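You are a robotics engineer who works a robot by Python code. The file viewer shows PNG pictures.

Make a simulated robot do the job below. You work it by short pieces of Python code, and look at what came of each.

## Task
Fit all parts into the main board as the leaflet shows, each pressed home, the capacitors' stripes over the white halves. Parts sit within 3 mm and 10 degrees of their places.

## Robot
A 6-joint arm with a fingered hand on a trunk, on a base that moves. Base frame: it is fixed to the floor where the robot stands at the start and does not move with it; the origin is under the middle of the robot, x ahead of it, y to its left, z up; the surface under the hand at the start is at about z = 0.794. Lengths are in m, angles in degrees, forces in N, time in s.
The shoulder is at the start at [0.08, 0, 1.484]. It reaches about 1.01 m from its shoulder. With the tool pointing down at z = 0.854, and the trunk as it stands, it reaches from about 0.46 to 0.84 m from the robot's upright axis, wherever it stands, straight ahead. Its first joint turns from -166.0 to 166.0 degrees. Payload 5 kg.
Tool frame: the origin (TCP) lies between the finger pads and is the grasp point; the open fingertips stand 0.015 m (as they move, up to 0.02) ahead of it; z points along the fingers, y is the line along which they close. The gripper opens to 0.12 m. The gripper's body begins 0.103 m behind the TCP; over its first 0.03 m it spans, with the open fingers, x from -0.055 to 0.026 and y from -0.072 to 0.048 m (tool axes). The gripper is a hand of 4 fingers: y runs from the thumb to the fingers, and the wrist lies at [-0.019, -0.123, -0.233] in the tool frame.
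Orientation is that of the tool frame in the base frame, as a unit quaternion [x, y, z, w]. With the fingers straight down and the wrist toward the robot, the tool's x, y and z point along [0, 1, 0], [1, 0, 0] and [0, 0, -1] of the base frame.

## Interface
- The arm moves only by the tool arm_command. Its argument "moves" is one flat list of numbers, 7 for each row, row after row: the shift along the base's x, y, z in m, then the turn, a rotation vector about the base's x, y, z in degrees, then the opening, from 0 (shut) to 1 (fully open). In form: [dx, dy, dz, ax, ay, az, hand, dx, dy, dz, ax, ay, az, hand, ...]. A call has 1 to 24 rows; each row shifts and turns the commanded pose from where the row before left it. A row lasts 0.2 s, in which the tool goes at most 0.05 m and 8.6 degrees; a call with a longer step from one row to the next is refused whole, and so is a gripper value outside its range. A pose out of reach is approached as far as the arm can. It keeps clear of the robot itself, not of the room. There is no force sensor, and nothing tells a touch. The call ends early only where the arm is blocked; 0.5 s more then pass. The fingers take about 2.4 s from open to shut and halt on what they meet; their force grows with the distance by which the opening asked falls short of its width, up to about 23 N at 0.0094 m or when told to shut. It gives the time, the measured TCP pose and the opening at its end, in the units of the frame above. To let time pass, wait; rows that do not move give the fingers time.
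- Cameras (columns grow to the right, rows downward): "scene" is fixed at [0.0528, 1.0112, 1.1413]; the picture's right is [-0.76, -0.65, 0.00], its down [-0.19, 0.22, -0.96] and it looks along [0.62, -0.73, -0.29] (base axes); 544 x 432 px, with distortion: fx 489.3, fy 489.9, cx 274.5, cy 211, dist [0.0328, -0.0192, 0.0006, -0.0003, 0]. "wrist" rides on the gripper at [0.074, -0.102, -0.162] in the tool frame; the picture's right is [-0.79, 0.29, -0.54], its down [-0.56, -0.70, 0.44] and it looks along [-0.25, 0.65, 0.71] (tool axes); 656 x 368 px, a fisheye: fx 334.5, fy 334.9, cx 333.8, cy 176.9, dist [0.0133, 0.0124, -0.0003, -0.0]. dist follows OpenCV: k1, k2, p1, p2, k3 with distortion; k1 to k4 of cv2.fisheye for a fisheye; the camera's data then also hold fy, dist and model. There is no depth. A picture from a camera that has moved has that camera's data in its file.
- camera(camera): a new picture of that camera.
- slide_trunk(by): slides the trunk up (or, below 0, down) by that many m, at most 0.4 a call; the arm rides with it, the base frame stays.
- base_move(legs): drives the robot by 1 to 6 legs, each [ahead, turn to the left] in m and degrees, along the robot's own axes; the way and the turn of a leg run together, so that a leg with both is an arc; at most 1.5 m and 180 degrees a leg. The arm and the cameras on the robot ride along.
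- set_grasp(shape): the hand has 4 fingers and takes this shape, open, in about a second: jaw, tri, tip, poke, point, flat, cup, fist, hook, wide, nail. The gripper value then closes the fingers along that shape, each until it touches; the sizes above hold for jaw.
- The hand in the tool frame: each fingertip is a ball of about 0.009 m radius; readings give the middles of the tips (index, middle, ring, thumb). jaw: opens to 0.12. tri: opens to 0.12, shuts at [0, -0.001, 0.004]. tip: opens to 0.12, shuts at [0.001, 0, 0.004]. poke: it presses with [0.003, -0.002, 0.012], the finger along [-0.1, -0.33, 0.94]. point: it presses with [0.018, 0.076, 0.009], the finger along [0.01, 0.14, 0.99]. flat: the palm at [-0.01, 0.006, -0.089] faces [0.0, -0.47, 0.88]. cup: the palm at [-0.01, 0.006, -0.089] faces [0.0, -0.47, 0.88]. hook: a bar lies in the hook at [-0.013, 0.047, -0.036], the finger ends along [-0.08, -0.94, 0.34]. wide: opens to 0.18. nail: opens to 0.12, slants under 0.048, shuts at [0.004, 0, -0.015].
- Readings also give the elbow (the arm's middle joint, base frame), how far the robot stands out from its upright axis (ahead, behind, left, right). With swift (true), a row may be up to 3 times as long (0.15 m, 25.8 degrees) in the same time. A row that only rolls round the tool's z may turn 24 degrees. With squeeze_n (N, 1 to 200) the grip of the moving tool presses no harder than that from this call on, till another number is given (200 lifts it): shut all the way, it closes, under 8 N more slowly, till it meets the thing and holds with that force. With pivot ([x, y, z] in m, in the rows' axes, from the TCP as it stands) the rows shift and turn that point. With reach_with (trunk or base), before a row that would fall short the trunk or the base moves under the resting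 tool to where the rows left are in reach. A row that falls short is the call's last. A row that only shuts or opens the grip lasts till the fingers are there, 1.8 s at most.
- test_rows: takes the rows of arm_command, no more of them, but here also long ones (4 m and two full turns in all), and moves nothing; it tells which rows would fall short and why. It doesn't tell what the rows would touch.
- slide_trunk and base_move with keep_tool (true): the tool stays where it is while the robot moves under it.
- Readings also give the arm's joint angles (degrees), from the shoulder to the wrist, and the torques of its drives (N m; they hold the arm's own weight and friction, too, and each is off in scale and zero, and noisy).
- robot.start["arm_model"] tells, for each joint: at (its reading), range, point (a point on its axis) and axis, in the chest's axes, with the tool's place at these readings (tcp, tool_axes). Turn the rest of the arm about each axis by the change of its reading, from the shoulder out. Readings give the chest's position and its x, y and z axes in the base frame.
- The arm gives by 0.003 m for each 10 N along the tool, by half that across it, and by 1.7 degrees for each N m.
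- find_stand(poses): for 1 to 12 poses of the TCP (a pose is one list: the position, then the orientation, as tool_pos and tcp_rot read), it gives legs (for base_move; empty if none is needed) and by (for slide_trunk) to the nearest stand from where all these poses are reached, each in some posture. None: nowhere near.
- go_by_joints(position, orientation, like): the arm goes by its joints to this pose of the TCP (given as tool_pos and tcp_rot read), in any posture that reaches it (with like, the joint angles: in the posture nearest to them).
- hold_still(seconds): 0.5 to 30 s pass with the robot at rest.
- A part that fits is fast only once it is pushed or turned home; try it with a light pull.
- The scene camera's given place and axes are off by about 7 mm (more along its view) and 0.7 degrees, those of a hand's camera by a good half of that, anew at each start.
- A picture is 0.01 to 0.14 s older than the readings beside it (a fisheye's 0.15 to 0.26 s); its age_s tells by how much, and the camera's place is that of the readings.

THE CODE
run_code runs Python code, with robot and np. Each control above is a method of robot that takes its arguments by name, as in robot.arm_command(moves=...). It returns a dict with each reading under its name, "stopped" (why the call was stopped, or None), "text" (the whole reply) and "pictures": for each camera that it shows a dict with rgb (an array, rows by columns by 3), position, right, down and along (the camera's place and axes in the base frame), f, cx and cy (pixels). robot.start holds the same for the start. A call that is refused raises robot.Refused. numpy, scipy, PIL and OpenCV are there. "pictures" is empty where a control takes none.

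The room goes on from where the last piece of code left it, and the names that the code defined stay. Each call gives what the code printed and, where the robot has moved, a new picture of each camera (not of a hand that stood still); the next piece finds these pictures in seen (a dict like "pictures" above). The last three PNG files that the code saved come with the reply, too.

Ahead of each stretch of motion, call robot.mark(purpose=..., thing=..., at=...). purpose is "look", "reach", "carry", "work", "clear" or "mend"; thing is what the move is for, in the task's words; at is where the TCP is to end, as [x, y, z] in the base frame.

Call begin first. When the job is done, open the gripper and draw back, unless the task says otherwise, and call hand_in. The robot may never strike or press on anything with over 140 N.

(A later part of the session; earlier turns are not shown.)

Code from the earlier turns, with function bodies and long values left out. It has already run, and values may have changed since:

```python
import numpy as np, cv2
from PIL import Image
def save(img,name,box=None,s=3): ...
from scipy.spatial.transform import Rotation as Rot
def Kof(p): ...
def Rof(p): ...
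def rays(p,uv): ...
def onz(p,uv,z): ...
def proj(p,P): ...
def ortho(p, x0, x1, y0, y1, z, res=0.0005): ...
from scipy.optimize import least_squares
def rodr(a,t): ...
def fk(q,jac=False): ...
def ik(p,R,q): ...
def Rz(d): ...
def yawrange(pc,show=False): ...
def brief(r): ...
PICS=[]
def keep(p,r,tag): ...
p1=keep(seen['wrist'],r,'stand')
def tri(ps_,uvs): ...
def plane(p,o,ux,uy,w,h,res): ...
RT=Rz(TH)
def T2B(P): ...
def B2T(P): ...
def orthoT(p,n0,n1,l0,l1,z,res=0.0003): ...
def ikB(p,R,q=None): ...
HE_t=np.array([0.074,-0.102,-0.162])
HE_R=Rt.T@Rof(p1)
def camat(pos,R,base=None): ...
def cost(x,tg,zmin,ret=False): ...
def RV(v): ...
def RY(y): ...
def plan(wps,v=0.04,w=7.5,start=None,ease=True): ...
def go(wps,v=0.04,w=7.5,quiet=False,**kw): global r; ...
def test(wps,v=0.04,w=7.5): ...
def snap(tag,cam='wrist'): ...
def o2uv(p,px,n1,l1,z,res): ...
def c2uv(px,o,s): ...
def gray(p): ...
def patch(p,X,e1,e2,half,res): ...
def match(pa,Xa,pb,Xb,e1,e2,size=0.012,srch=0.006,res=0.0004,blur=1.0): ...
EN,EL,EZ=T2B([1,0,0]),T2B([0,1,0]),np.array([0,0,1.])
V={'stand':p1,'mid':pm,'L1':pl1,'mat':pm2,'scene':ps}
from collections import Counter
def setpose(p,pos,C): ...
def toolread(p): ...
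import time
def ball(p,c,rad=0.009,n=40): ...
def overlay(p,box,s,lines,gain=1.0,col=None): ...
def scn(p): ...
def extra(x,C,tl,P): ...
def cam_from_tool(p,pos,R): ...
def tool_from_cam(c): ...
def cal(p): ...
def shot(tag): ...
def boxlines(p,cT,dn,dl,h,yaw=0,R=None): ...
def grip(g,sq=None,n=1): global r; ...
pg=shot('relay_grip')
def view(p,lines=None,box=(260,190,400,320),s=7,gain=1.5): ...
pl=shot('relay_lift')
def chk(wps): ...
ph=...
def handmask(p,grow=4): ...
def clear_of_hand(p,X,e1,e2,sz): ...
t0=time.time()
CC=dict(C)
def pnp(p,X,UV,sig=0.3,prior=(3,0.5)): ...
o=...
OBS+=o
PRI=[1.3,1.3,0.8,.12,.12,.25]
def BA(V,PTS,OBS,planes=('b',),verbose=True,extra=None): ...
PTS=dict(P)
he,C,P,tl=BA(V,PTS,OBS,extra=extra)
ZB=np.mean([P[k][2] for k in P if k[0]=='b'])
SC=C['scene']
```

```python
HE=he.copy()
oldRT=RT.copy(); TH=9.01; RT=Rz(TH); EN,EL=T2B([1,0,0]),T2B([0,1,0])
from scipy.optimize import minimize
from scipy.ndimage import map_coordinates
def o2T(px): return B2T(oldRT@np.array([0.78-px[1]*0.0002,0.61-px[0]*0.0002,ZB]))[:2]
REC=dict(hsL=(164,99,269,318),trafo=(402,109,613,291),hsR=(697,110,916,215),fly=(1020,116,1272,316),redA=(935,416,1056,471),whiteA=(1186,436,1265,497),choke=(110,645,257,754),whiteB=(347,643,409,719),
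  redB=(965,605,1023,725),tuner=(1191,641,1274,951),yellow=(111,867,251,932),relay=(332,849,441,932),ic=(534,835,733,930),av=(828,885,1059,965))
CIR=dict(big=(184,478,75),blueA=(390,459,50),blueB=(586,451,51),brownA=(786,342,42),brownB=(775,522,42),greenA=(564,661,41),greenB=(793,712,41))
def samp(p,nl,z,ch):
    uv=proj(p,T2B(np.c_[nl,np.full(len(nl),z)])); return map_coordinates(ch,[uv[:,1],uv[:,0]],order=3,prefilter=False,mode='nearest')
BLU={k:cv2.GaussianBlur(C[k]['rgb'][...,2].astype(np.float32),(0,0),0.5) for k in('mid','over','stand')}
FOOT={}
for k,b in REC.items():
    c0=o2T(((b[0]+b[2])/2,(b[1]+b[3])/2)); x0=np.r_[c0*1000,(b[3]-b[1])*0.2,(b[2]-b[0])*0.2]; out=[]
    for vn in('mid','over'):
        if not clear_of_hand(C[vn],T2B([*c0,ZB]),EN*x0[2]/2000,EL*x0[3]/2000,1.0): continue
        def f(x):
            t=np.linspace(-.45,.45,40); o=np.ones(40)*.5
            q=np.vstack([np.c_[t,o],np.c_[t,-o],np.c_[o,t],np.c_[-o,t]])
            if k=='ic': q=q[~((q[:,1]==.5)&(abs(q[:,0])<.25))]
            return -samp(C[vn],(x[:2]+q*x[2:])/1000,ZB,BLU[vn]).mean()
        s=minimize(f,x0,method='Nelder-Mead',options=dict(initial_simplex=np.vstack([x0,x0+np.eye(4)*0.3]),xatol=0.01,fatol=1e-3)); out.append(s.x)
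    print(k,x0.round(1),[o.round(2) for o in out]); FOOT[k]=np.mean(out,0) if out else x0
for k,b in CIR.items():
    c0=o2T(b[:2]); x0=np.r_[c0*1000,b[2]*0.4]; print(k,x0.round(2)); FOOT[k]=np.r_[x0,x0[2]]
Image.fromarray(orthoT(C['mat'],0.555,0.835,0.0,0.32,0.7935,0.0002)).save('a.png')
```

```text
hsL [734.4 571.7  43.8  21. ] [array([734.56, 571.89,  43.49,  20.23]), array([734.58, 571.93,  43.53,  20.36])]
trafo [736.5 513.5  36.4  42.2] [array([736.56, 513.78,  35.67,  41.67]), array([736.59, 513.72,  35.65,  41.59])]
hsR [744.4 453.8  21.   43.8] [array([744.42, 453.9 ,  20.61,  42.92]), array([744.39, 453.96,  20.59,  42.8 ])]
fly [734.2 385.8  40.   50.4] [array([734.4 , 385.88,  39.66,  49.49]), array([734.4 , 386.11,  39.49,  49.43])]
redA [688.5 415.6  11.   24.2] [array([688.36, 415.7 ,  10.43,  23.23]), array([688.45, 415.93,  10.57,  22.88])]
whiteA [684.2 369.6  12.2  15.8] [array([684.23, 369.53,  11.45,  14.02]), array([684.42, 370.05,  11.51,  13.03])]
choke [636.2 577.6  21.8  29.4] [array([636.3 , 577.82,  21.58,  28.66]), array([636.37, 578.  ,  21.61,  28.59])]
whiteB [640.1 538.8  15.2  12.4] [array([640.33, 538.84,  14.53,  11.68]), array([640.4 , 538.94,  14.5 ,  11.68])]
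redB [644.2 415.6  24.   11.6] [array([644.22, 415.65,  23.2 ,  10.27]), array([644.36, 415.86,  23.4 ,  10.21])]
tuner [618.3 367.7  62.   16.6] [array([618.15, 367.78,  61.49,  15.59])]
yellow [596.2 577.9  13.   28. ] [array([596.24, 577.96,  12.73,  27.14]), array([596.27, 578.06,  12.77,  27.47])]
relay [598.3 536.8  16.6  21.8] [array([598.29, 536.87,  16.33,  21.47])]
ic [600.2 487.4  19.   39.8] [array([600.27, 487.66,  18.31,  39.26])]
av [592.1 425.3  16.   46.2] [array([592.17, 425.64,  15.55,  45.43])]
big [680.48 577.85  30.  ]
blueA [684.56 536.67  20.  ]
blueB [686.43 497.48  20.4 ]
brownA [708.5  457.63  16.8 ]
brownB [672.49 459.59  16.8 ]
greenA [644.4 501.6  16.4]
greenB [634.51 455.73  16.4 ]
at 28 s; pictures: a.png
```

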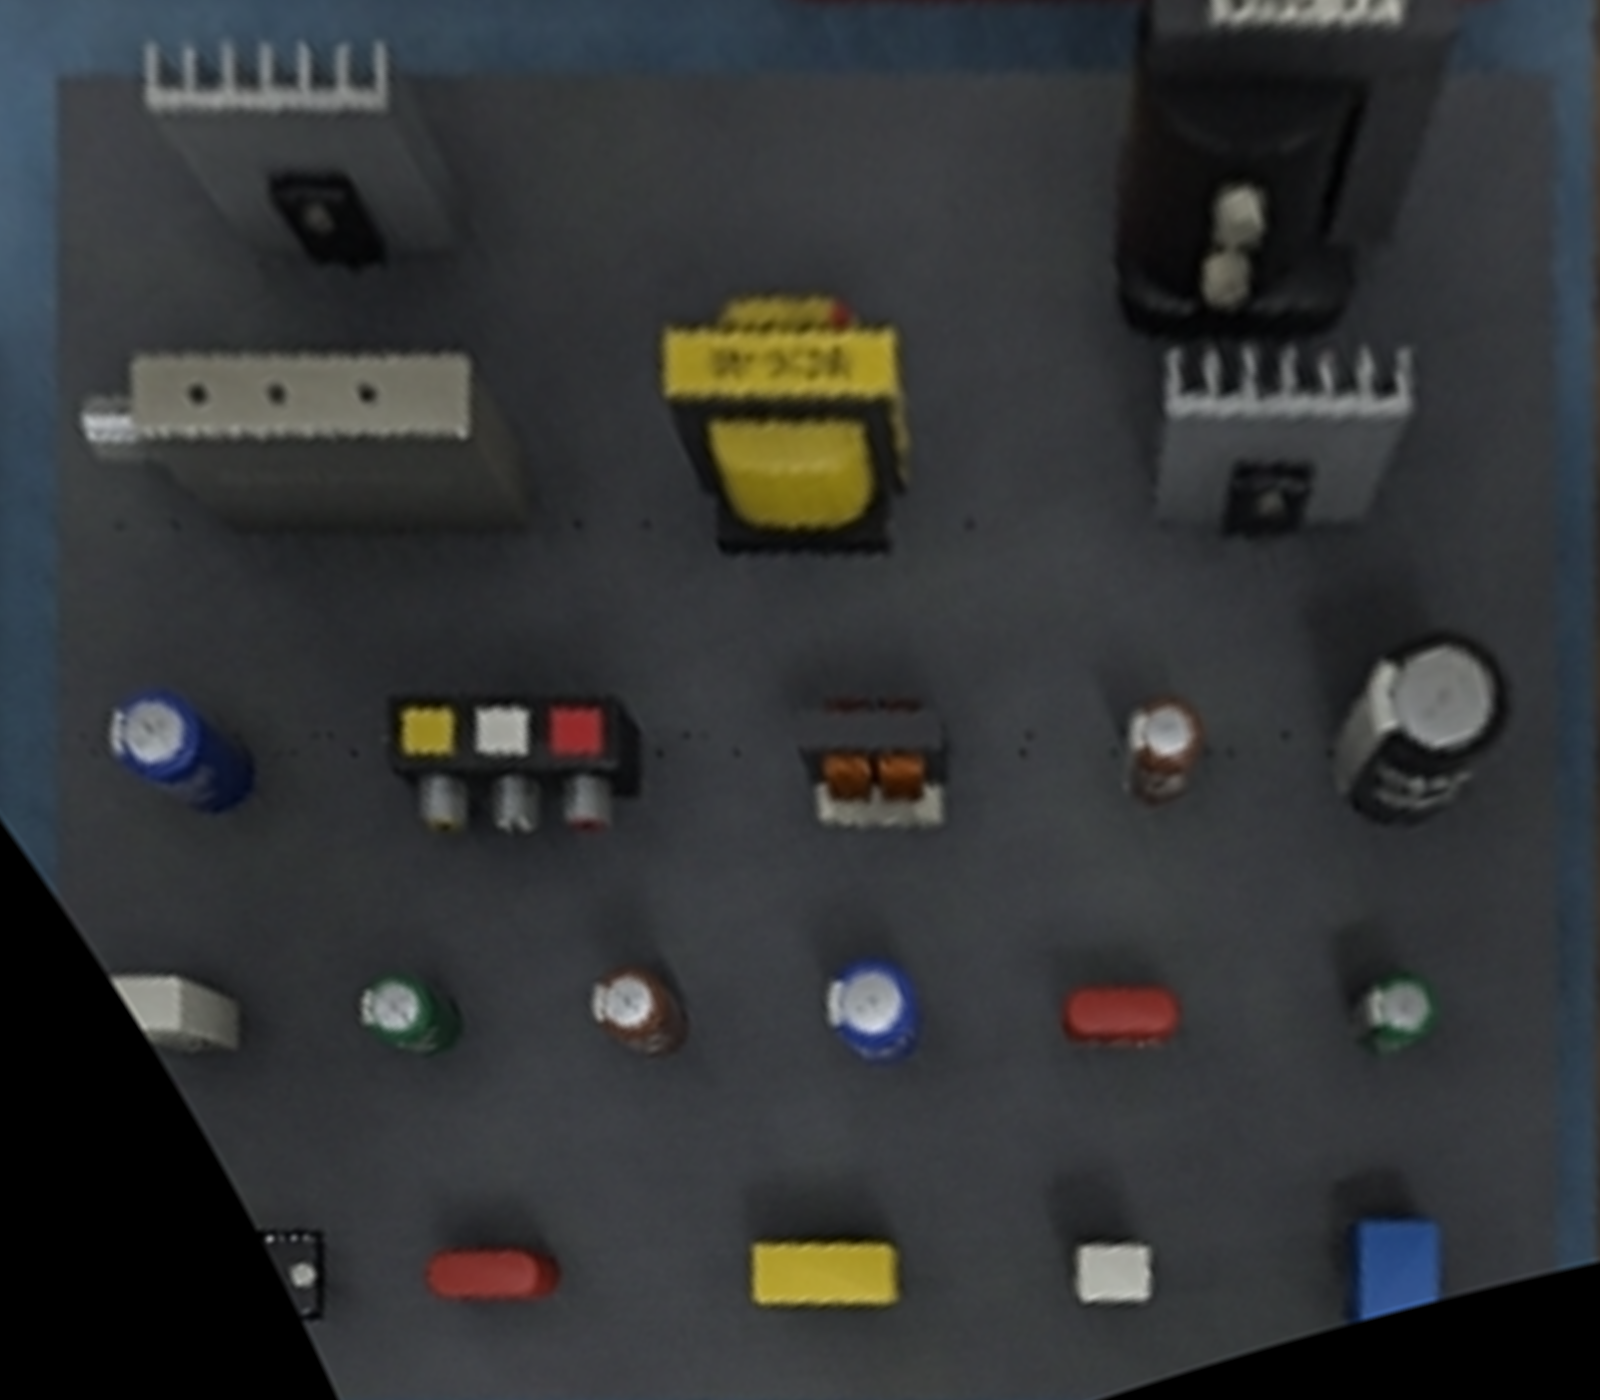

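```python
for k in CIR: FOOT[k][:2]+=[0.08,0.13]
FOOT['whiteA'][:2]=[684.25,369.6]; FOOT['redA'][:2]=[688.4,415.75]
ZM=0.7935
TOPS={k[2:]:B2T(P[k])*1000 for k in P if k[0]=='t'}
print({k:v.round(1).tolist() for k,v in TOPS.items()})
# primitives in mm: (kind, cn, cl, z0, z1, dn, dl, usable)
def bx(dn,dl,h,cn=0,cl=0,z0=0,use=1): return ('b',cn,cl,z0,h,dn,dl,use)
def cy(d,h,cn=0,cl=0,z0=0,use=1): return ('c',cn,cl,z0,h,d,d,use)
SHAPE=dict(relay=[bx(19.6,15,16)],yellow=[bx(11,26,19.3)],white=[bx(10,13,24.5)],red=[bx(9,13,16),cy(9,16,0,6.5),cy(9,16,0,-6.5)],
 green=[cy(12.5,20)],brown=[cy(13,25)],blue=[cy(16,25.3)],big=[cy(25,36.5)],ic=[bx(15,37,4.6)],
 av=[bx(14,44,20),bx(10,40,15,-12,0,3,0)],choke=[bx(20,27,25,use=0)],tuner=[bx(14,60,39.6),bx(11,11,35,0,35,24,0)],
 hs=[bx(10,42,41,4.5),bx(6,16,24,-3,0,0,0)],trafo=[bx(12,40,40),bx(34,34,33,use=0)],fly=[bx(46,50,70,use=0)])
PARTS={}
def addp(name,shape,n,l): PARTS[name]=dict(shape=shape,p=np.array([n,l,ZM*1000]),yaw=0.0,on='mat')
for k in('green1','green2','brown1','brown2','blue1','blue2','red1','red2','white2'): addp(k,k[:-1],*TOPS[k][:2])
for k in('yellow','relay','big','av','choke','trafo','tuner'): addp(k,k,*TOPS[k][:2])
addp('hs1','hs',TOPS['hs1'][0]-3.5,TOPS['hs1'][1]); addp('hs2','hs',TOPS['hs2'][0]-3.5,TOPS['hs2'][1]); addp('fly','fly',TOPS['fly'][0]-2,TOPS['fly'][1]+2)
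addp('ic','ic',TOPS['icdot'][0],TOPS['icdot'][1]+14.5); addp('white1','white',630.8,279.5)
import copy
def state(): return copy.deepcopy({k:v for k,v in PARTS.items() if v['on']!='hand'})
def prims(st):
    out=[('mat',('b',687.8,158.5,ZM*1000-12,ZM*1000,265,300,1),0),('board',('b',669.9,473.9,ZB*1000-1.6,ZB*1000,190,250,1),0),
         ('holder',('b',668,474,ZM*1000-12,ZB*1000-5,226,282,0),0)]
    for n in(597,745):
        for l in(606,342): out.append(('clip%d%d'%(n,l),('b',n,l,790,ZB*1000+3,14,17,0),0))
    for k,v in st.items():
        c,s=np.cos(np.radians(v['yaw'])),np.sin(np.radians(v['yaw']))
        for q in SHAPE[v['shape']]:
            out.append((k,(q[0],v['p'][0]+c*q[1]-s*q[2],v['p'][1]+s*q[1]+c*q[2],v['p'][2]+q[3],v['p'][2]+q[4],q[5],q[6],q[7]),v['yaw']))
    return out
def cast(o,d,pr):
    """o (3) and d (N,3) in T frame, mm; returns range and primitive index"""
    T=np.full(len(d),np.inf); I=np.full(len(d),-1)
    for i,(nm,q,yaw) in enumerate(pr):
        cen=np.array([q[1],q[2],(q[3]+q[4])/2]); rad=0.5*np.sqrt(q[5]**2+q[6]**2+(q[4]-q[3])**2); v=cen-o; D=np.linalg.norm(v)
        sel=np.nonzero(d@v>np.sqrt(max(D*D-rad*rad,0)))[0] if D>rad else np.arange(len(d))
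        if not len(sel): continue
        Rr=Rz(yaw); oo=(o-cen)@Rr; dd=d[sel]@Rr; dd[np.abs(dd)<1e-9]=1e-9; h=np.array([q[5],q[6],q[4]-q[3]])/2
        t1=(-h-oo)/dd; t2=(h-oo)/dd; lo=np.minimum(t1,t2); hi=np.maximum(t1,t2)
        if q[0]=='b': a=lo.max(1); b=hi.min(1)
        else:
            A=dd[:,0]**2+dd[:,1]**2; Bq=dd[:,0]*oo[0]+dd[:,1]*oo[1]; di=Bq*Bq-A*(oo[0]**2+oo[1]**2-h[0]**2); sq=np.sqrt(np.maximum(di,0))
            a=np.maximum((-Bq-sq)/A,lo[:,2]); b=np.where(di>0,np.minimum((-Bq+sq)/A,hi[:,2]),-1)
        hit=(a<b)&(a>0)&(a<T[sel]); T[sel[hit]]=a[hit]; I[sel[hit]]=i
    return T,I
def wire(p,part,R=None):
    out=[]; Rr=Rz(part['yaw']) if R is None else R
    for q in SHAPE[part['shape']]:
        if q[0]=='b': ring=np.array([(1,1),(1,-1),(-1,-1),(-1,1),(1,1)])*[q[5]/2,q[6]/2]; vs=range(4)
        else: t=np.linspace(0,2*np.pi,33); ring=np.c_[np.cos(t),np.sin(t)]*q[5]/2; vs=[]
        ring=ring+q[1:3]; b,t=[T2B((np.c_[ring,np.full(len(ring),z)]@Rr.T+part['p'])/1000) for z in q[3:5]]
        out+=[proj(p,b),proj(p,t)]+[proj(p,[b[i],t[i]]) for i in vs]
    return out
_uv=np.stack(np.meshgrid(np.arange(656),np.arange(368)),-1).reshape(-1,2).astype(float)
_idc=setpose(p1,np.zeros(3),np.eye(3)); RAYW=rays(_idc,_uv)
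def feat(img):
    g=np.log(img.astype(np.float32)+25); return g
def hp_(g,m,s1=0.9,s2=4):
    m=m.astype(np.float32)[...,None]
    f=lambda s:cv2.GaussianBlur(g*m,(0,0),s)/np.maximum(cv2.GaussianBlur(m[...,0],(0,0),s)[...,None],1e-3)
    return f(s1)-f(s2)
def synth(c,st,refs,excl=None):
    pr=prims(st); o=B2T(c['position'])*1000; d=RAYW@Rof(c).T@RT; T,I=cast(o,d,pr)
    use=np.array([q[1][7] for q in pr]+[0])[I]>0; X=o+d*np.where(np.isfinite(T),T,0)[:,None]
    tb=(I<0)&(d[:,2]<-0.1); tt=(ZM*1000-12-o[2])/np.where(tb,d[:,2],-1); Xt=o+d*tt[:,None]
    tb&=(Xt[:,0]>545)&(Xt[:,0]<835)&(Xt[:,1]>3)&(Xt[:,1]<335); X[tb]=Xt[tb]; use|=tb
    hm=handmask(c)|(excl if excl is not None else False); use&=~hm.ravel()
    use=cv2.erode(use.reshape(368,656).astype(np.uint8),np.ones((5,5),np.uint8)).ravel()>0
    names=np.array([q[0] for q in pr]+['table'])[I]
    acc=np.zeros((len(X),3),np.float32); got=np.zeros(len(X),bool)
    for rf in refs:
        ii=np.nonzero(use&~got)[0]
        if not len(ii): break
        same=np.array([k not in PARTS or (k in rf['state'] and k in st and np.abs(rf['state'][k]['p']-st[k]['p']).max()<0.5) for k in [q[0] for q in pr]+['table']])[I[ii]]
        o2=B2T(rf['position'])*1000; d2=X[ii]-o2; D=np.linalg.norm(d2,axis=1); T2,I2=cast(o2,d2/D[:,None],prims(rf['state']))
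        uv=proj(rf,T2B(X[ii]/1000)); ok=same&(T2>D-1.0)&(uv[:,0]>1)&(uv[:,0]<654)&(uv[:,1]>1)&(uv[:,1]<366)
        u=np.clip(uv.round().astype(int),0,[655,367]); hm2=handmask(rf)|rf.get('excl',False); ok&=~hm2[u[:,1],u[:,0]]
        g=feat(rf['rgb']); val=np.stack([map_coordinates(g[...,k],[uv[ok,1],uv[ok,0]],order=1) for k in range(3)],1)
        cur=feat(c['rgb']).reshape(-1,3)[ii[ok]]
        if ok.sum()<200: continue
        acc[ii[ok]]=val+np.median(cur-val,0); got[ii[ok]]=True
    return acc.reshape(368,656,3),got.reshape(368,656),T2B(X/1000),names.reshape(368,656)
def register(p,refs,st=None,init=None,excl=None,verbose=True,region=None):
    st=state() if st is None else st; c=cal(p) if init is None else setpose(p,init['position'],Rof(init)); c0=c; G=feat(p['rgb'])
    for s1,s2,nit in((4,12,6),(2,7,6),(1.0,4,6),(0.9,4,5)):
        Sy,m,X,nm=synth(c,st,refs,excl)
        if region is not None:
            XT=B2T(X).reshape(368,656,3); m&=(XT[...,1]>0.33) if region=='board' else (XT[...,1]<0.33)
        A=hp_(Sy,m,s1,s2); gy,gx=np.gradient(A,axis=(0,1)); mm=cv2.erode(m.astype(np.uint8),np.ones((3,3),np.uint8))>0
        mag=(gx*gx+gy*gy).sum(2); mm&=mag>np.percentile(mag[mm],55); ii=np.nonzero(mm.ravel())[0]; Xi=X[ii]
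        piv=c['position']; Rc=Rof(c); mk=lambda x:setpose(p,piv+x[:3]*1e-3,Rot.from_rotvec(np.radians(x[3:])).as_matrix()@Rc)
        u0=proj(c,Xi); Ju=np.stack([(proj(mk(np.eye(6)[k]*0.01),Xi)-u0)/0.01 for k in range(6)],-1)
        J=(gx.reshape(-1,3)[ii][:,:,None]*Ju[:,None,0,:]+gy.reshape(-1,3)[ii][:,:,None]*Ju[:,None,1,:]).reshape(-1,6); x=np.zeros(6); ja=np.nonzero(m.ravel())[0]
        for it in range(nit):
            uv=_uv.astype(np.float32).copy(); uv[ja]=proj(mk(x),X[ja]); Wp=cv2.remap(G,uv[:,0].reshape(368,656),uv[:,1].reshape(368,656),cv2.INTER_LINEAR,borderMode=cv2.BORDER_REPLICATE)
            b=hp_(Wp,m,s1,s2).reshape(-1,3)[ii].ravel(); a=A.reshape(-1,3)[ii].ravel(); e=b-a; sg=1.48*np.median(np.abs(e))+1e-3; w=1/(1+(e/(3*sg))**2)
            H=(J*w[:,None]).T@J; x-=np.linalg.solve(H+1e-6*np.eye(6),(J*w[:,None]).T@e)
        c=mk(x)
    c['state']=st
    if excl is not None: c['excl']=excl
    tp,tR=tool_from_cam(c); c['tp']=B2T(tp)*1000; c['tR']=RT.T@tR
    ncc=np.sum(w*a*b)/np.sqrt(np.sum(w*a*a)*np.sum(w*b*b)); c['ncc']=ncc
    if verbose:
        s='%s ncc %.2f n %d last %.2f tool %s'%(p['tag'],ncc,len(ii),np.abs(x[:3]).max(),c['tp'].round(2))
        if 'cmd' in p: s+=' vis-cmd %s deg %s'%((c['tp']-B2T(p['cmd'][0])*1000).round(2),np.degrees(B2T(Rot.from_matrix(tR@p['cmd'][1].T).as_rotvec())).round(2))
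        print(s)
    return c
st0=state()
for k in('mid','mat','stand','L1'): C[k]['state']=st0
ph0=[q for q in PICS if q['tag']=='relay_hover'][0]
t0=time.time(); ch=register(ph0,[C['mat'],C['stand']],st0,region='mat'); print(time.time()-t0)
L=[]
for k,v in st0.items(): L+=wire(ch,v)
Image.fromarray(overlay(ch,(0,0,200,210),7,L,1.4)).save('a.png')
Image.fromarray(overlay(ch,(190,0,420,300),5,L,1.4)).save('b.png')
L=[]
for k,v in st0.items(): L+=wire(SC,v)
Image.fromarray(overlay(SC,(205,180,375,275),9,L,1.4)).save('c.png')
```

```text
{'av': [682.2, 213.9, 813.3], 'big': [683.4, 40.0, 830.2], 'blue1': [680.8, 276.5, 819.0], 'blue2': [630.5, 143.6, 818.5], 'brown1': [630.4, 188.8, 818.4], 'brown2': [681.4, 88.7, 818.0], 'choke': [680.6, 143.1, 818.5], 'fly': [786.1, 69.7, 860.6], 'green1': [630.7, 234.1, 813.5], 'green2': [631.0, 43.6, 813.1], 'hs1': [788.8, 249.2, 834.2], 'hs2': [735.3, 68.5, 834.6], 'icdot': [579.8, 257.6, 798.0], 'red1': [580.1, 217.4, 809.6], 'red2': [630.0, 96.6, 809.5], 'relay': [580.1, 44.1, 810.2], 'trafo': [740.8, 158.5, 833.3], 'tuner': [735.6, 243.4, 833.1], 'white2': [579.9, 98.6, 818.2], 'yellow': [580.0, 153.1, 813.1]}
relay_hover ncc 0.92 n 25680 last 0.08 tool [581.22  43.56 843.05] vis-cmd [-0.1  -0.4  -1.95] deg [ 0.25 -0.15 -0.09]
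4.431406259536743
at 28 s; pictures: a.png, b.png, c.png
```

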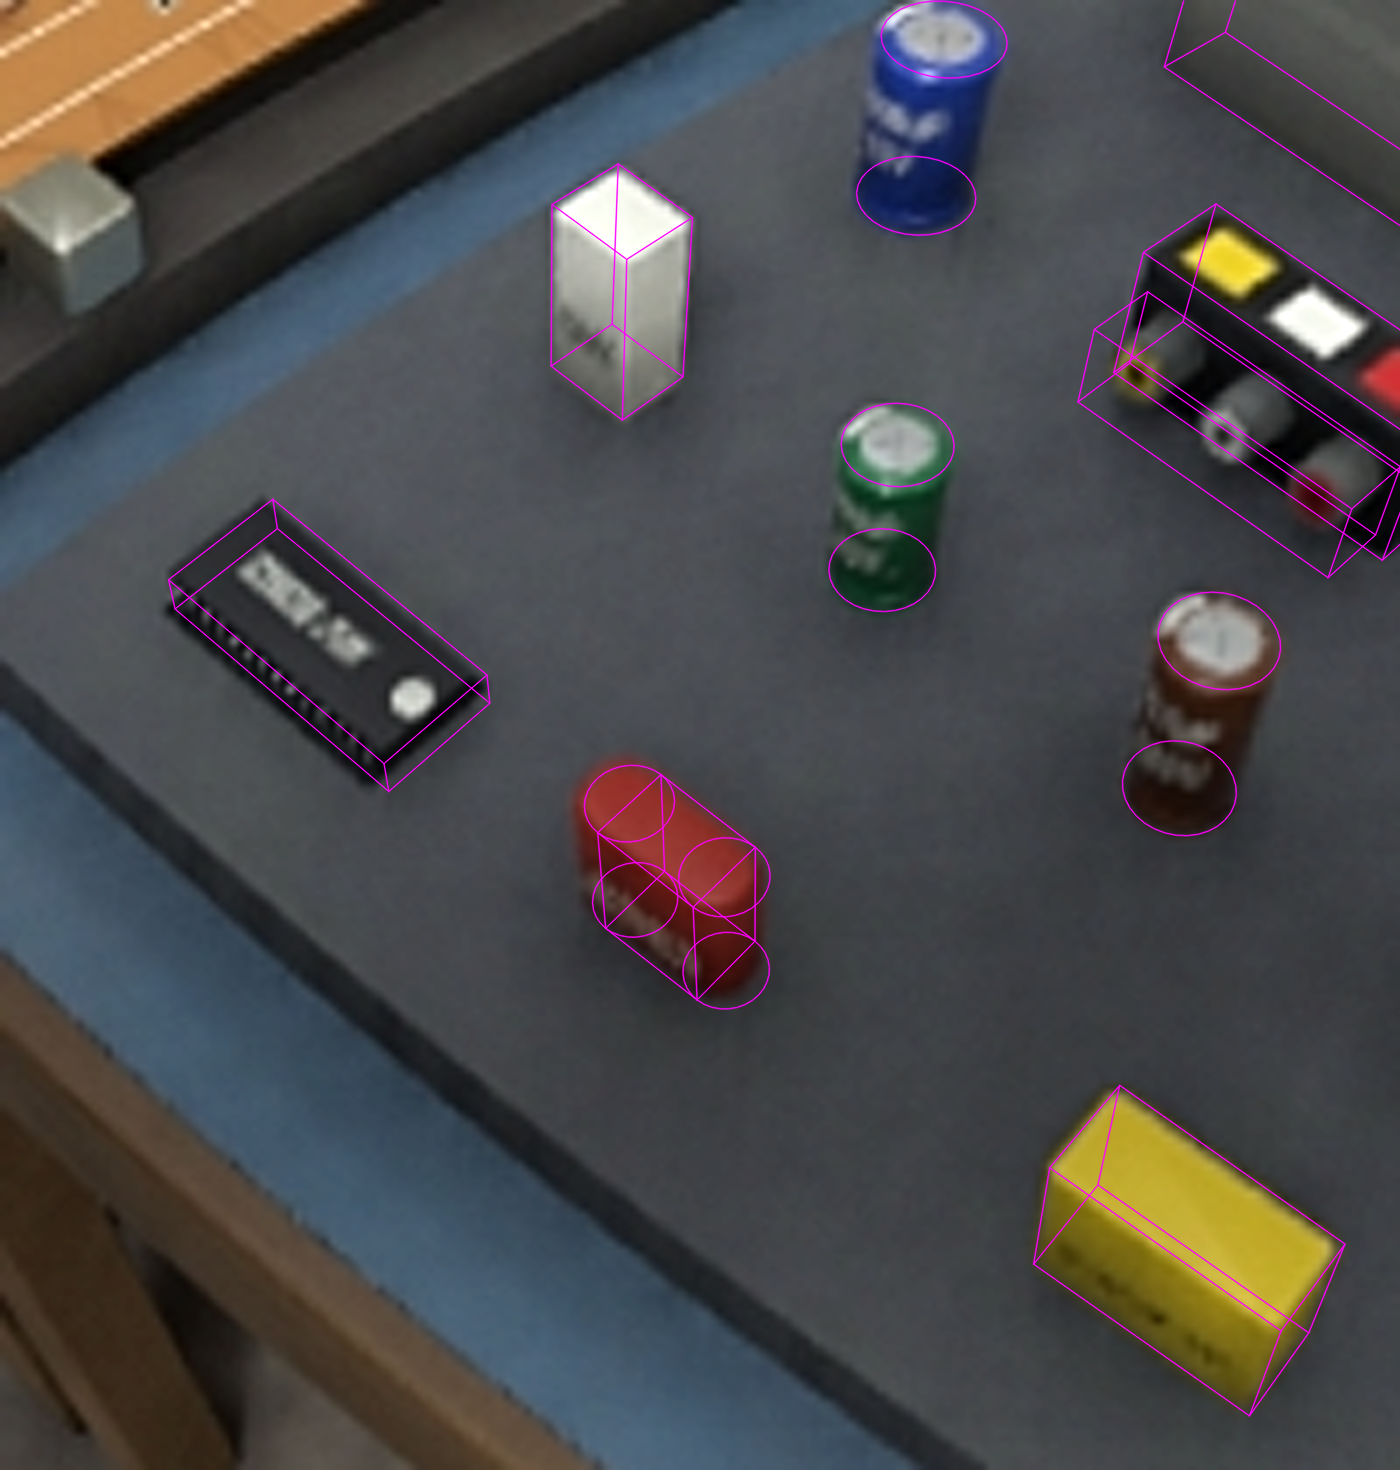

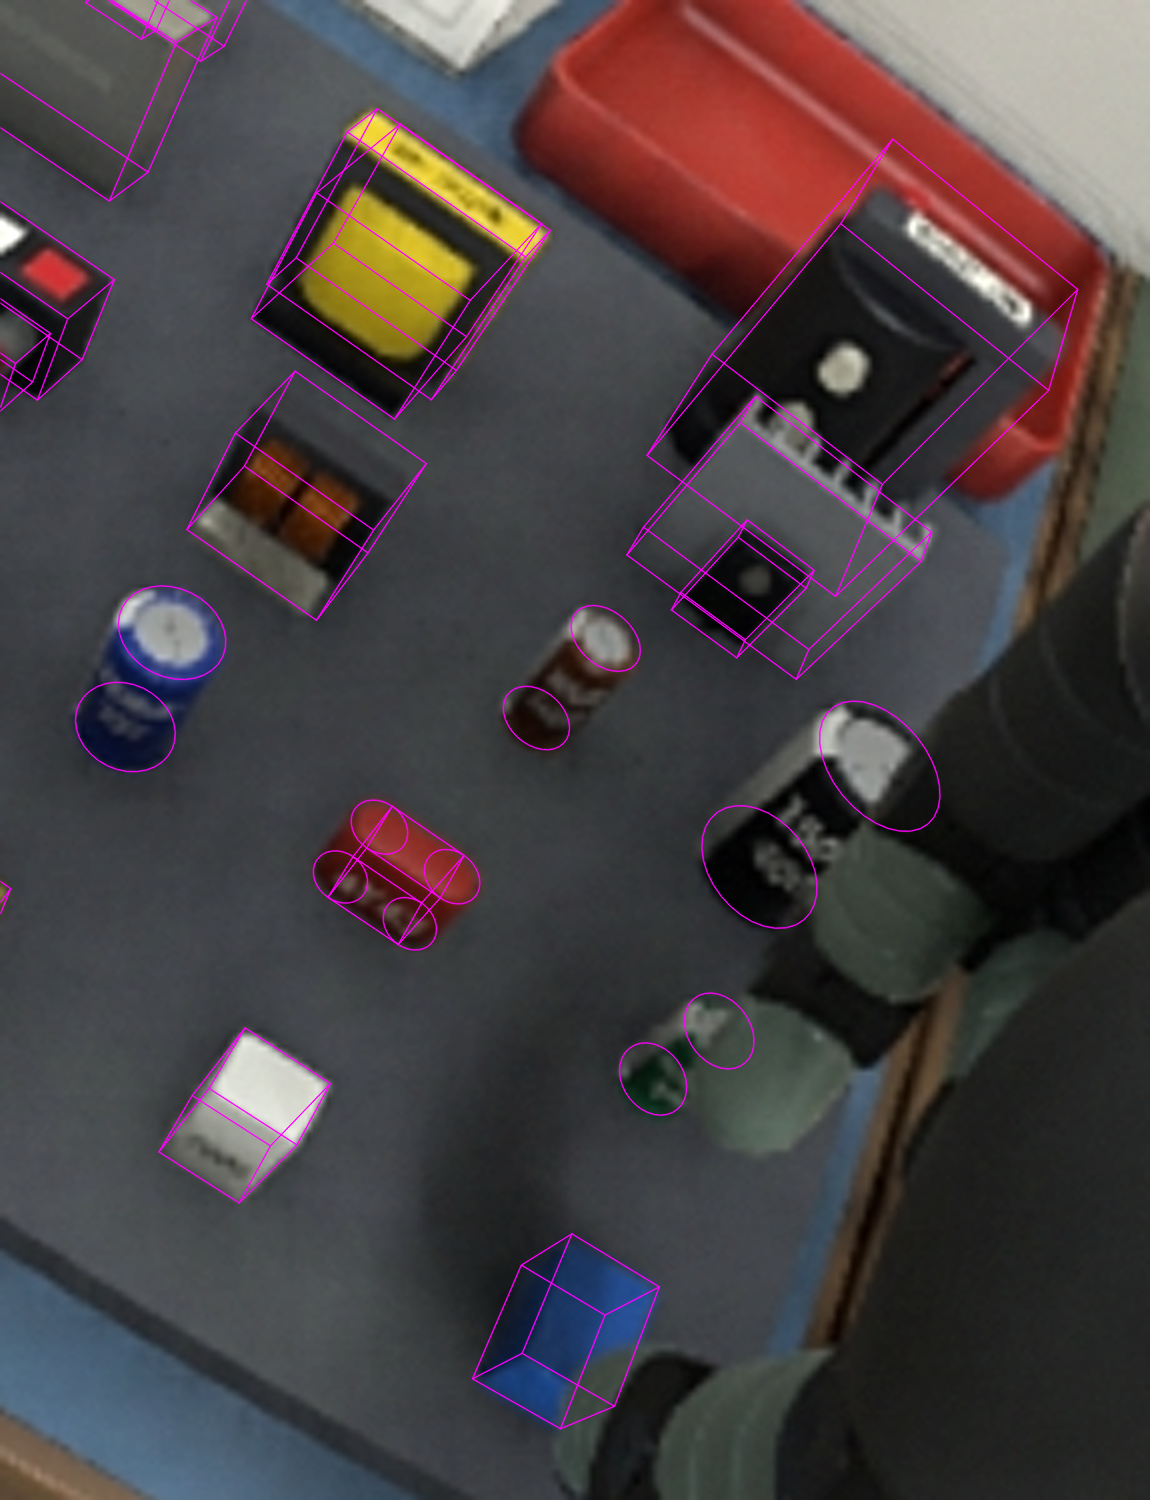

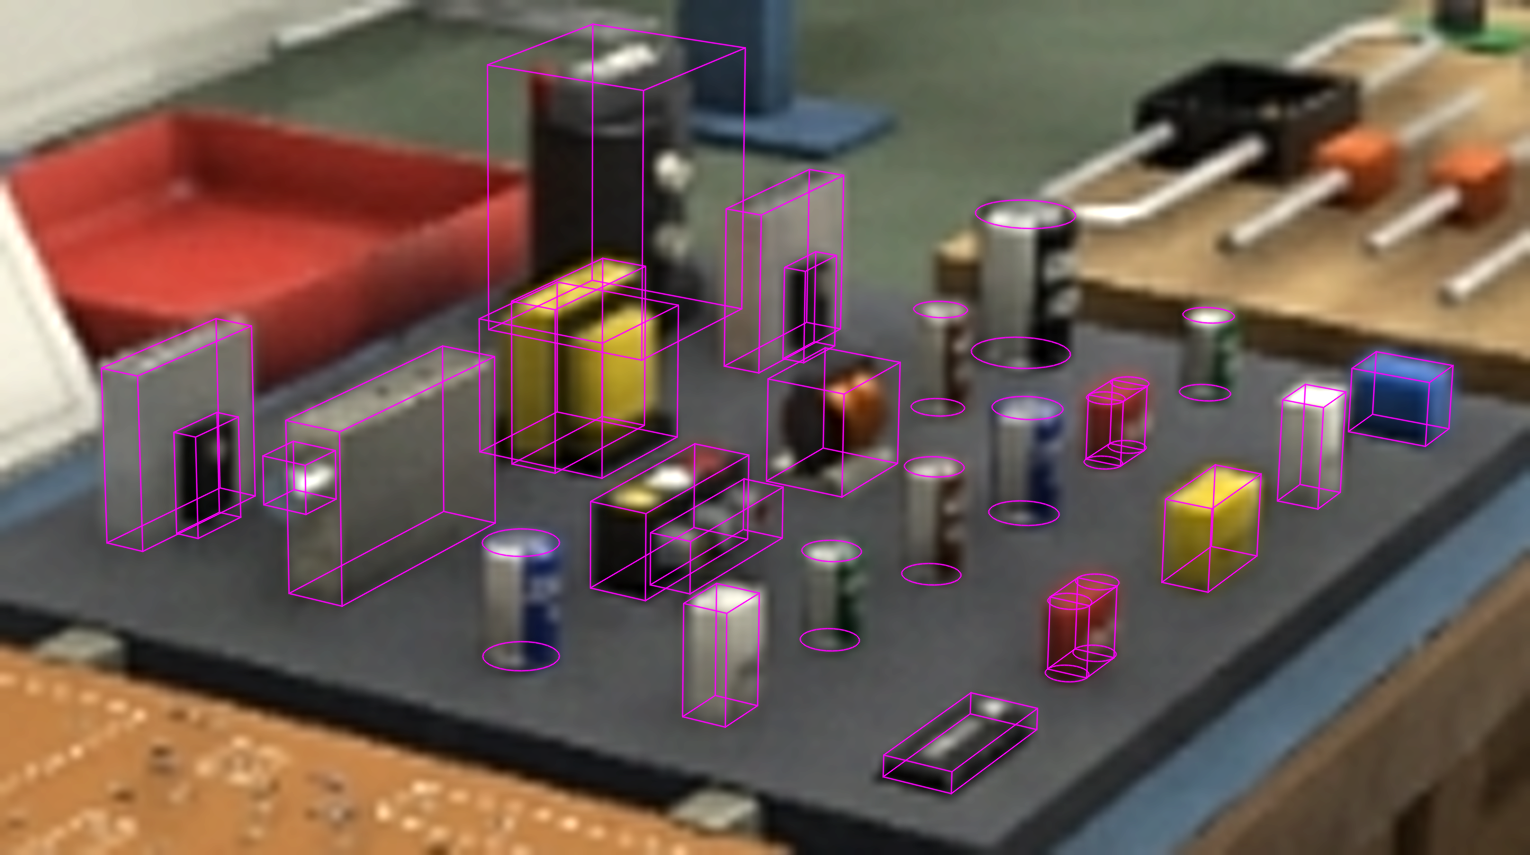

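```python
st0['red1']['p'][1]+=0.9; PARTS['red1']['p'][1]+=0.9
for s_ in(st0,PARTS): s_['ic']['p'][1]+=0.5
SHAPE['ic']=[bx(16,37,4.6)]
cg=register(pg,[ch,C['mat']],st0,region='mat')
PARTS['relay']['on']='hand'; st1=state()
cl=register(pl,[ch,C['mat']],st1,region='mat')
cg2=register(pg,[cl],st0,region='mat')
def holes_at(c,guess,z,rad=2.2,dark=True):
    out=[]; g=c['rgb'].astype(np.float32).mean(2)
    for q in guess:
        q=np.array(q,float)
        for it in range(5):
            a=np.arange(-rad-1,rad+1.01,0.1); A,B=np.meshgrid(a,a,indexing='ij'); nl=np.c_[A.ravel(),B.ravel()]+q
            uv=proj(c,T2B(np.c_[nl/1000,np.full(len(nl),z)])); v=map_coordinates(g,[uv[:,1],uv[:,0]],order=1); rr=np.hypot(A,B).ravel()
            bg=np.percentile(v[rr>rad],60); w=np.maximum(bg-v-0.15*(bg-v.min()),0)*(rr<rad); q=(nl*w[:,None]).sum(0)/w.sum()
        out.append(q)
    return np.array(out)
H=holes_at(cl,[(586.1,49),(586.1,44),(574.1,44)],ZM); print(H.round(2),'centre',H[1:].mean(0).round(2))
C['over']['state']=st1
co=register(ph,[C['mid']],st1,init=C['over'],region='board'); print(B2T(tool_from_cam(C['over'])[0]))
Hb=holes_at(C['mid'],[FOOT['relay'][:2]+d for d in((5,-6),(0,-6),(0,6))],ZB,1.3); print(Hb.round(2),FOOT['relay'])
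def inhand(c,pos,yaw=0): return c['tR'].T@(np.array(pos,float)-c['tp']), c['tR'].T@Rz(yaw)
def held(c,ih): return c['tp']+c['tR']@ih[0], c['tR']@ih[1]
ih=inhand(cg,[*H[1:].mean(0),ZM*1000]); print('in hand',ih[0].round(2),inhand(cg2,[*H[1:].mean(0),ZM*1000])[0].round(2))
pos,Rp=held(co,ih); print('now',pos.round(2),np.degrees(Rot.from_matrix(Rp@Rz(90)).as_rotvec()).round(2))
part=dict(shape='relay',p=pos,yaw=0)
s_=scn(ph['scene'])
a=overlay(co,(295,215,365,290),12,wire(co,part,Rp),1.5); b=overlay(s_,(190,285,235,330),20,wire(s_,part,Rp),1.3)
Image.fromarray(np.hstack([a,b])).save('a.png')
```

```text
relay_grip ncc 0.98 n 28944 last 0.04 tool [580.65  43.91 808.09] vis-cmd [-0.07 -0.04 -2.71] deg [ 0.28 -0.08 -0.1 ]
relay_lift ncc 0.99 n 26756 last 0.07 tool [581.33  44.31 860.87] vis-cmd [ 0.62  0.36 -4.13] deg [ 0.14 -0.16 -0.15]
relay_grip ncc 0.98 n 28747 last 0.02 tool [580.68  43.93 808.05] vis-cmd [-0.04 -0.02 -2.75] deg [ 0.28 -0.08 -0.09]
[[585.7   48.72]
 [585.54  43.77]
 [573.56  43.86]] centre [579.55  43.82]
relay_over ncc 0.94 n 26193 last 0.02 tool [597.42 532.12 834.82] vis-cmd [ 0.23 -0.96 -1.18] deg [-0.35 -0.05  0.54]
[0.59743619 0.53211543 0.83482659]
[[603.5  531.18]
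 [598.41 530.71]
 [598.38 543.23]] [598.29017774 536.86801408  16.33175696  21.47268278]
in hand [-0.16 -1.12 14.59] [-0.18 -1.15 14.55]
now [597.25 533.14 820.22] [-0.28  0.23  0.64]
at 28 s; pictures: a.png
```

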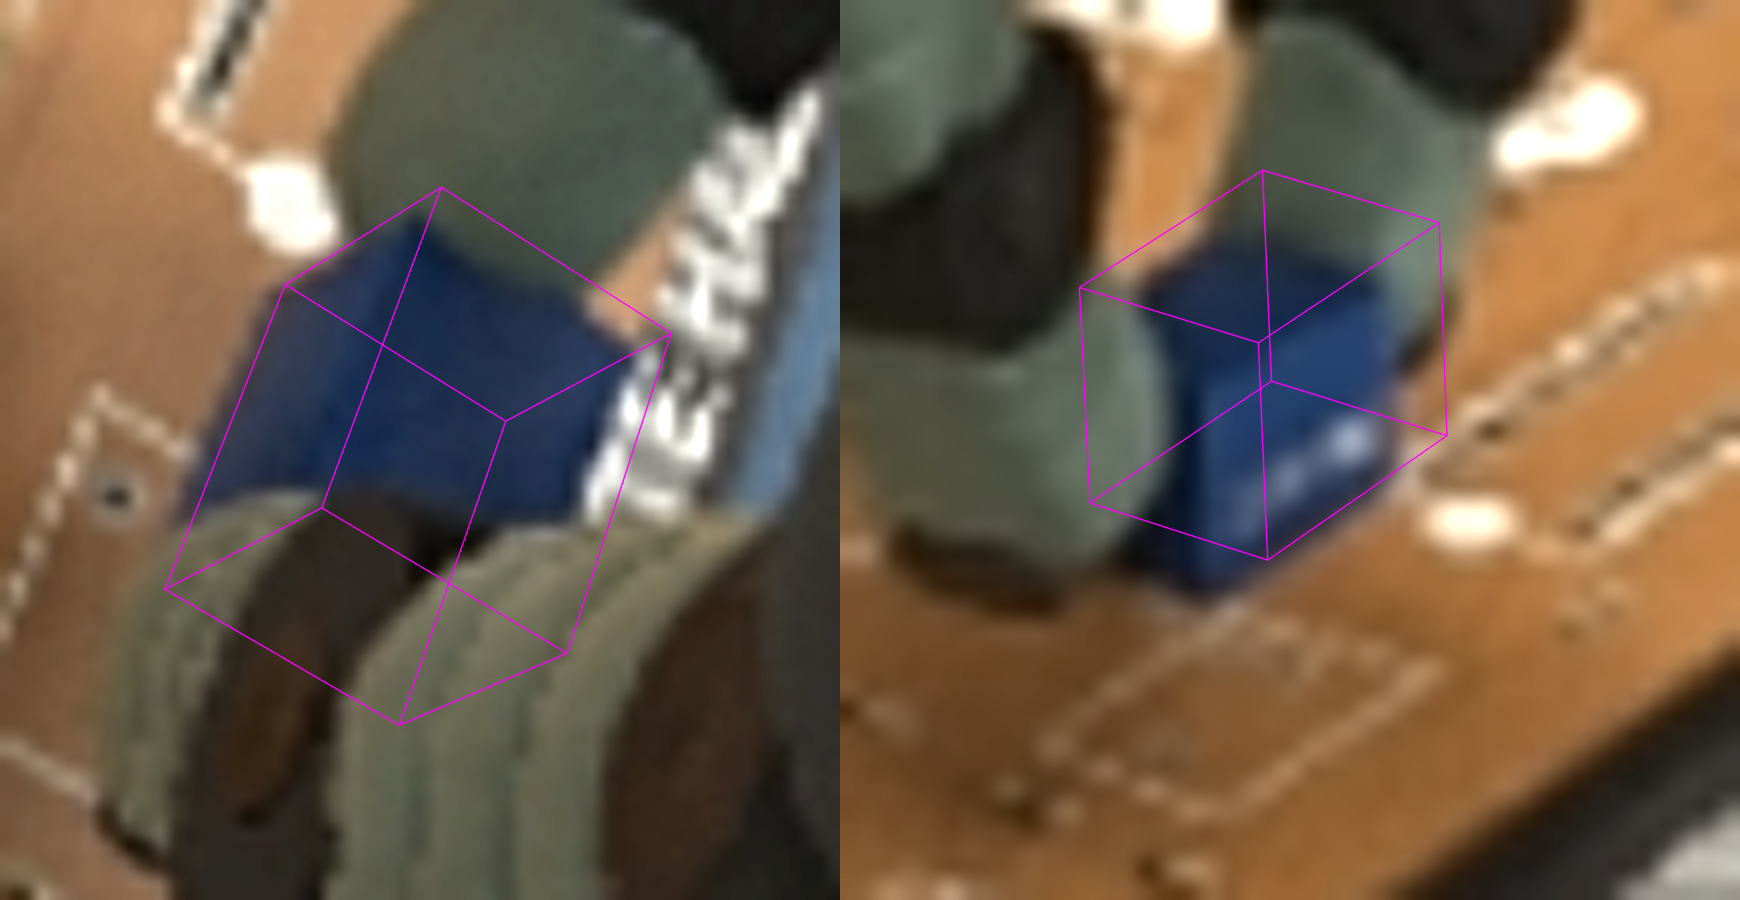

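```python
def footlines(p,keys=None):
    out=[]
    for k,f in FOOT.items():
        if keys and k not in keys: continue
        if k in CIR: t=np.linspace(0,2*np.pi,40); q=np.c_[np.cos(t),np.sin(t)]*f[2]/2
        else: q=np.array([(1,1),(1,-1),(-1,-1),(-1,1),(1,1)])*f[2:]/2
        out.append(proj(p,T2B(np.c_[(q+f[:2])/1000,np.full(len(q),ZB)])))
    return out
Image.fromarray(overlay(s_,(130,270,260,350),12,footlines(s_),1.3)).save('a.png')
p0=dict(shape='relay',p=np.array([*H[1:].mean(0),ZM*1000]),yaw=0)
sg_=scn(pg['scene']); sl_=scn(pl['scene']); pos2,R2=held(cl,ih); p2=dict(shape='relay',p=pos2,yaw=0)
Image.fromarray(np.hstack([overlay(cg,(305,220,360,285),10,wire(cg,p0),1.8),overlay(cl,(305,220,360,285),10,wire(cl,p2,R2),1.8),overlay(co,(305,220,360,285),10,wire(co,part,Rp),1.8)])).save('b.png')
Image.fromarray(np.hstack([overlay(sg_,(345,208,380,240),20,wire(sg_,p0),1.4),overlay(sl_,(345,185,380,217),20,wire(sl_,p2,R2),1.4)])).save('c.png')
```

```text
at 28 s; pictures: a.png, b.png, c.png
```

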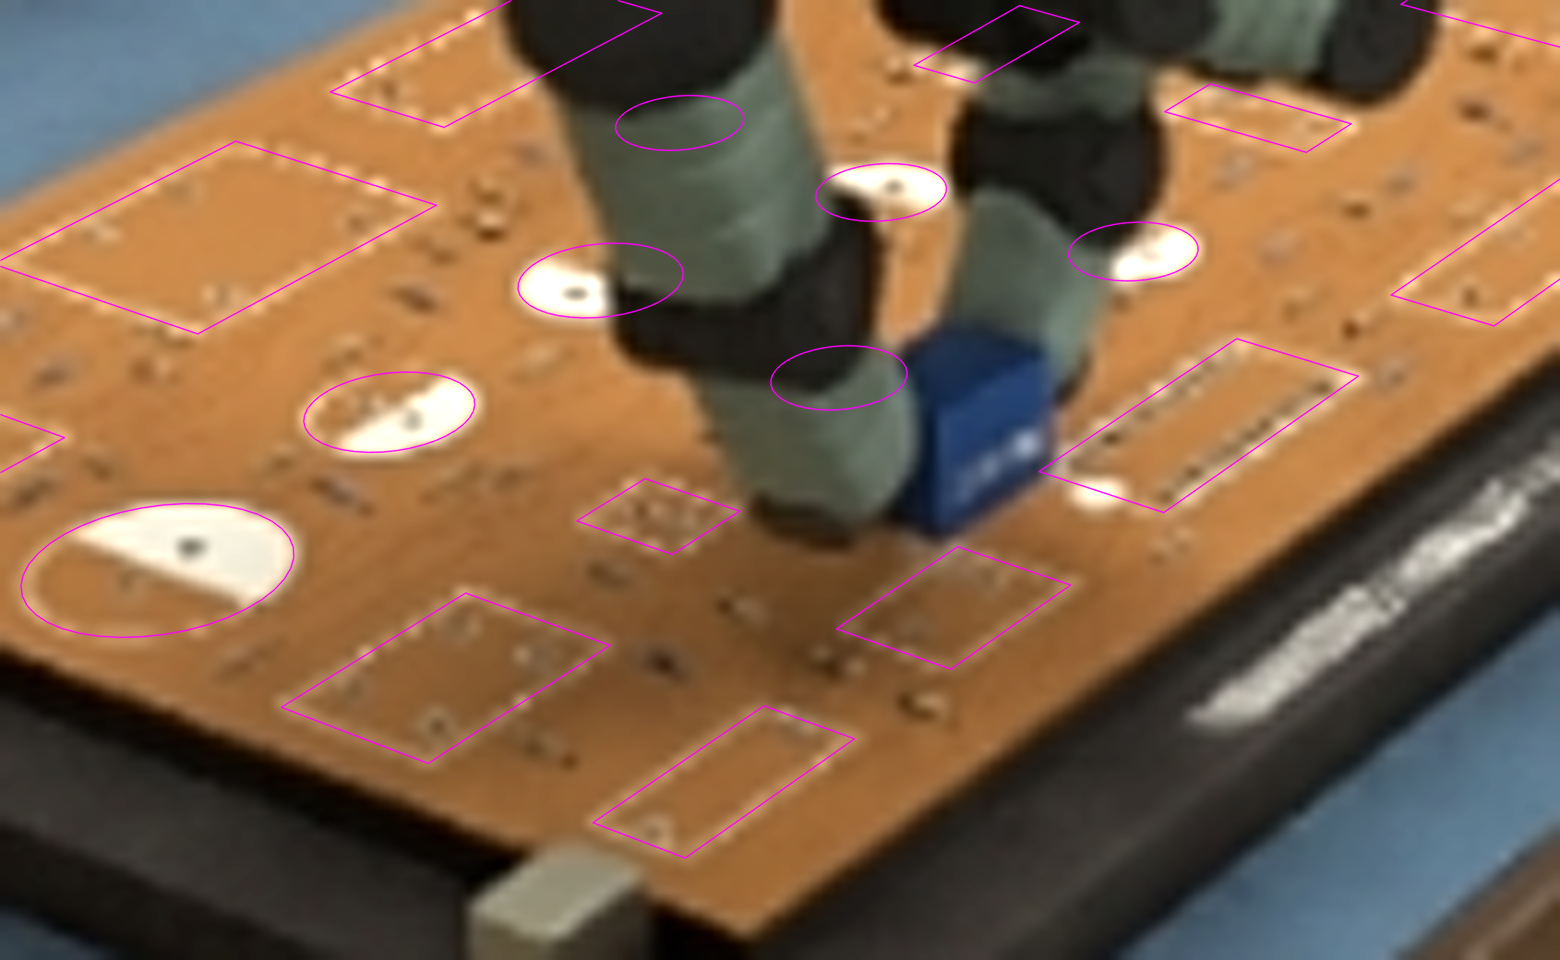

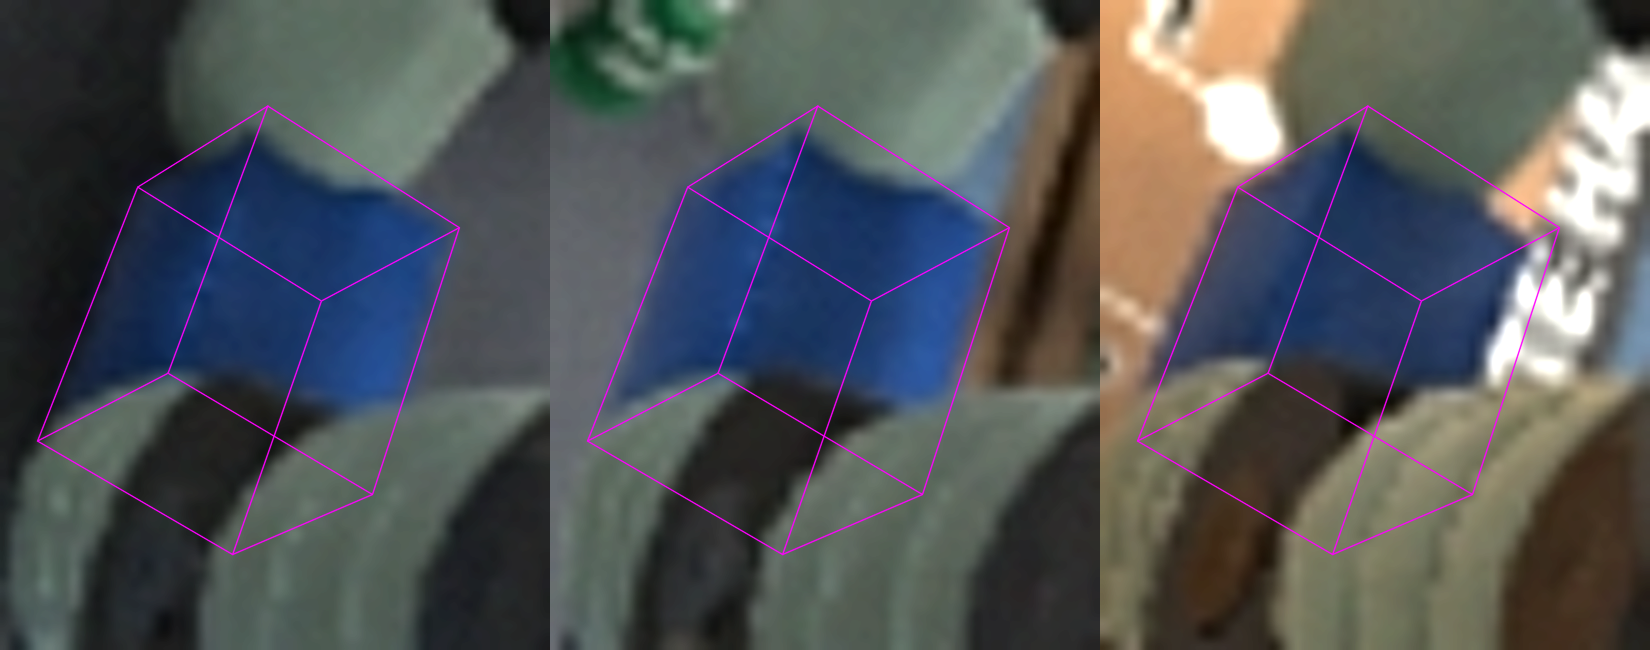

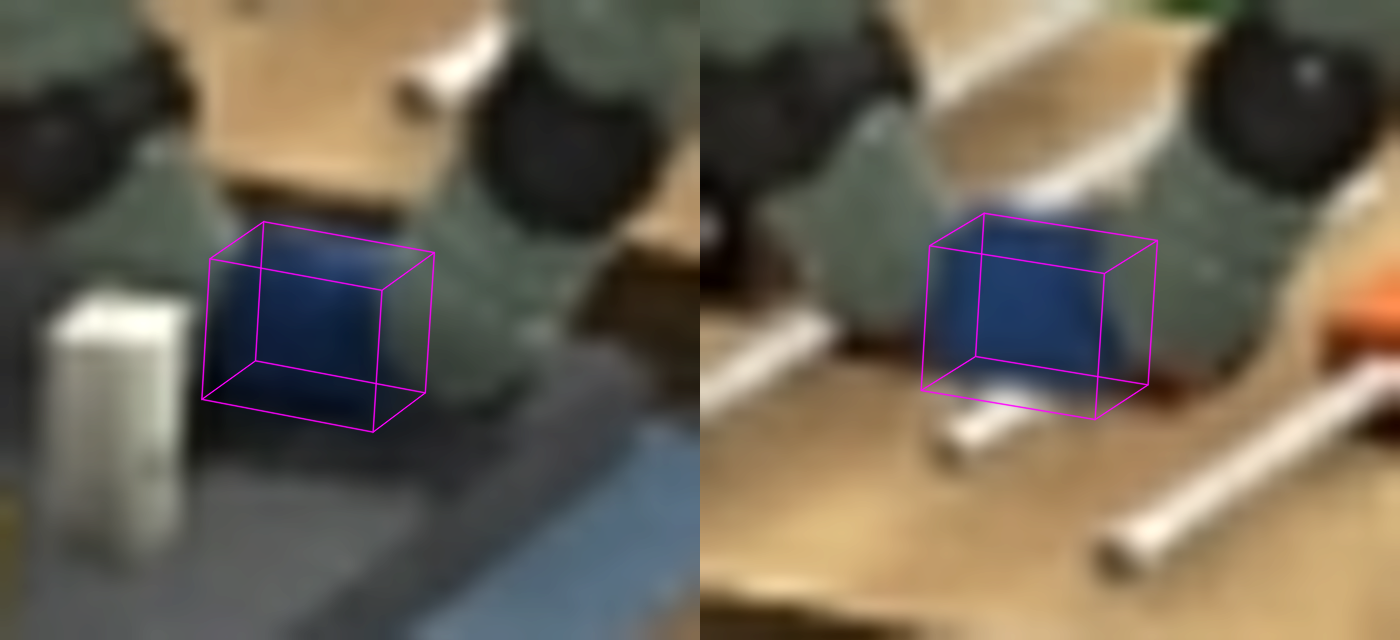

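```python
print(ph['age_s'],seen['wrist']['age_s'],np.abs(seen['wrist']['rgb'].astype(int)-ph['rgb']).mean())
ph2=shot('relay_over2'); print(ph2['age_s'],np.abs(ph2['rgb'].astype(int)-ph['rgb']).mean(),ph2['tool_pos'],ph['tool_pos'],ph2['position'],ph['position'])
co2=register(ph2,[C['mid']],st1,region='board')
print(robot.camera(camera='wrist')['text'])
```

```text
0.249 0.249 11.984159597030754
0.249 0.8011927249027925 [0.5076 0.6232 0.8343] [0.5076 0.6232 0.8343] [0.5624 0.7349 0.996 ] [0.5624 0.7349 0.996 ]
relay_over2 ncc 0.94 n 26194 last 0.03 tool [597.42 532.12 834.82] vis-cmd [ 0.23 -0.96 -1.18] deg [-0.35 -0.05  0.54]
taken
at 28 s; pictures: none, as the robot has not moved
```

```python
q_=dict(ph); q_['rgb']=seen['wrist']['rgb']; q_.pop('_g',None); q_['tag']='seen'
print(seen['wrist']['rgb'].mean(),ph['rgb'].mean())
_=register(q_,[C['mid']],st1,region='board')
r=robot.hold_still(seconds=0.5); print(r['time_s'],r['tool_pos'])
ph3=shot('relay_over3'); print(ph3['age_s'],np.abs(ph3['rgb'].astype(int)-ph['rgb']).mean(),ph3['tool_pos'],ph3['position'])
co3=register(ph3,[C['mid']],st1,region='board')
```

```text
68.05487528720396 80.03852123100036
seen ncc 0.94 n 26193 last 0.01 tool [597.41 532.11 834.8 ] vis-cmd [ 0.23 -0.97 -1.2 ] deg [-0.36 -0.06  0.54]
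28.3 [0.5067, 0.6215, 0.8349]
0.228 13.174349372569813 [0.5067 0.6215 0.8349] [0.563  0.7338 0.9953]
relay_over3 ncc 0.94 n 25970 last 0.03 tool [596.86 535.86 834.09] vis-cmd [-0.32  2.78 -1.91] deg [ 0.15  0.22 -0.04]
at 28 s; pictures: scene, wrist
```

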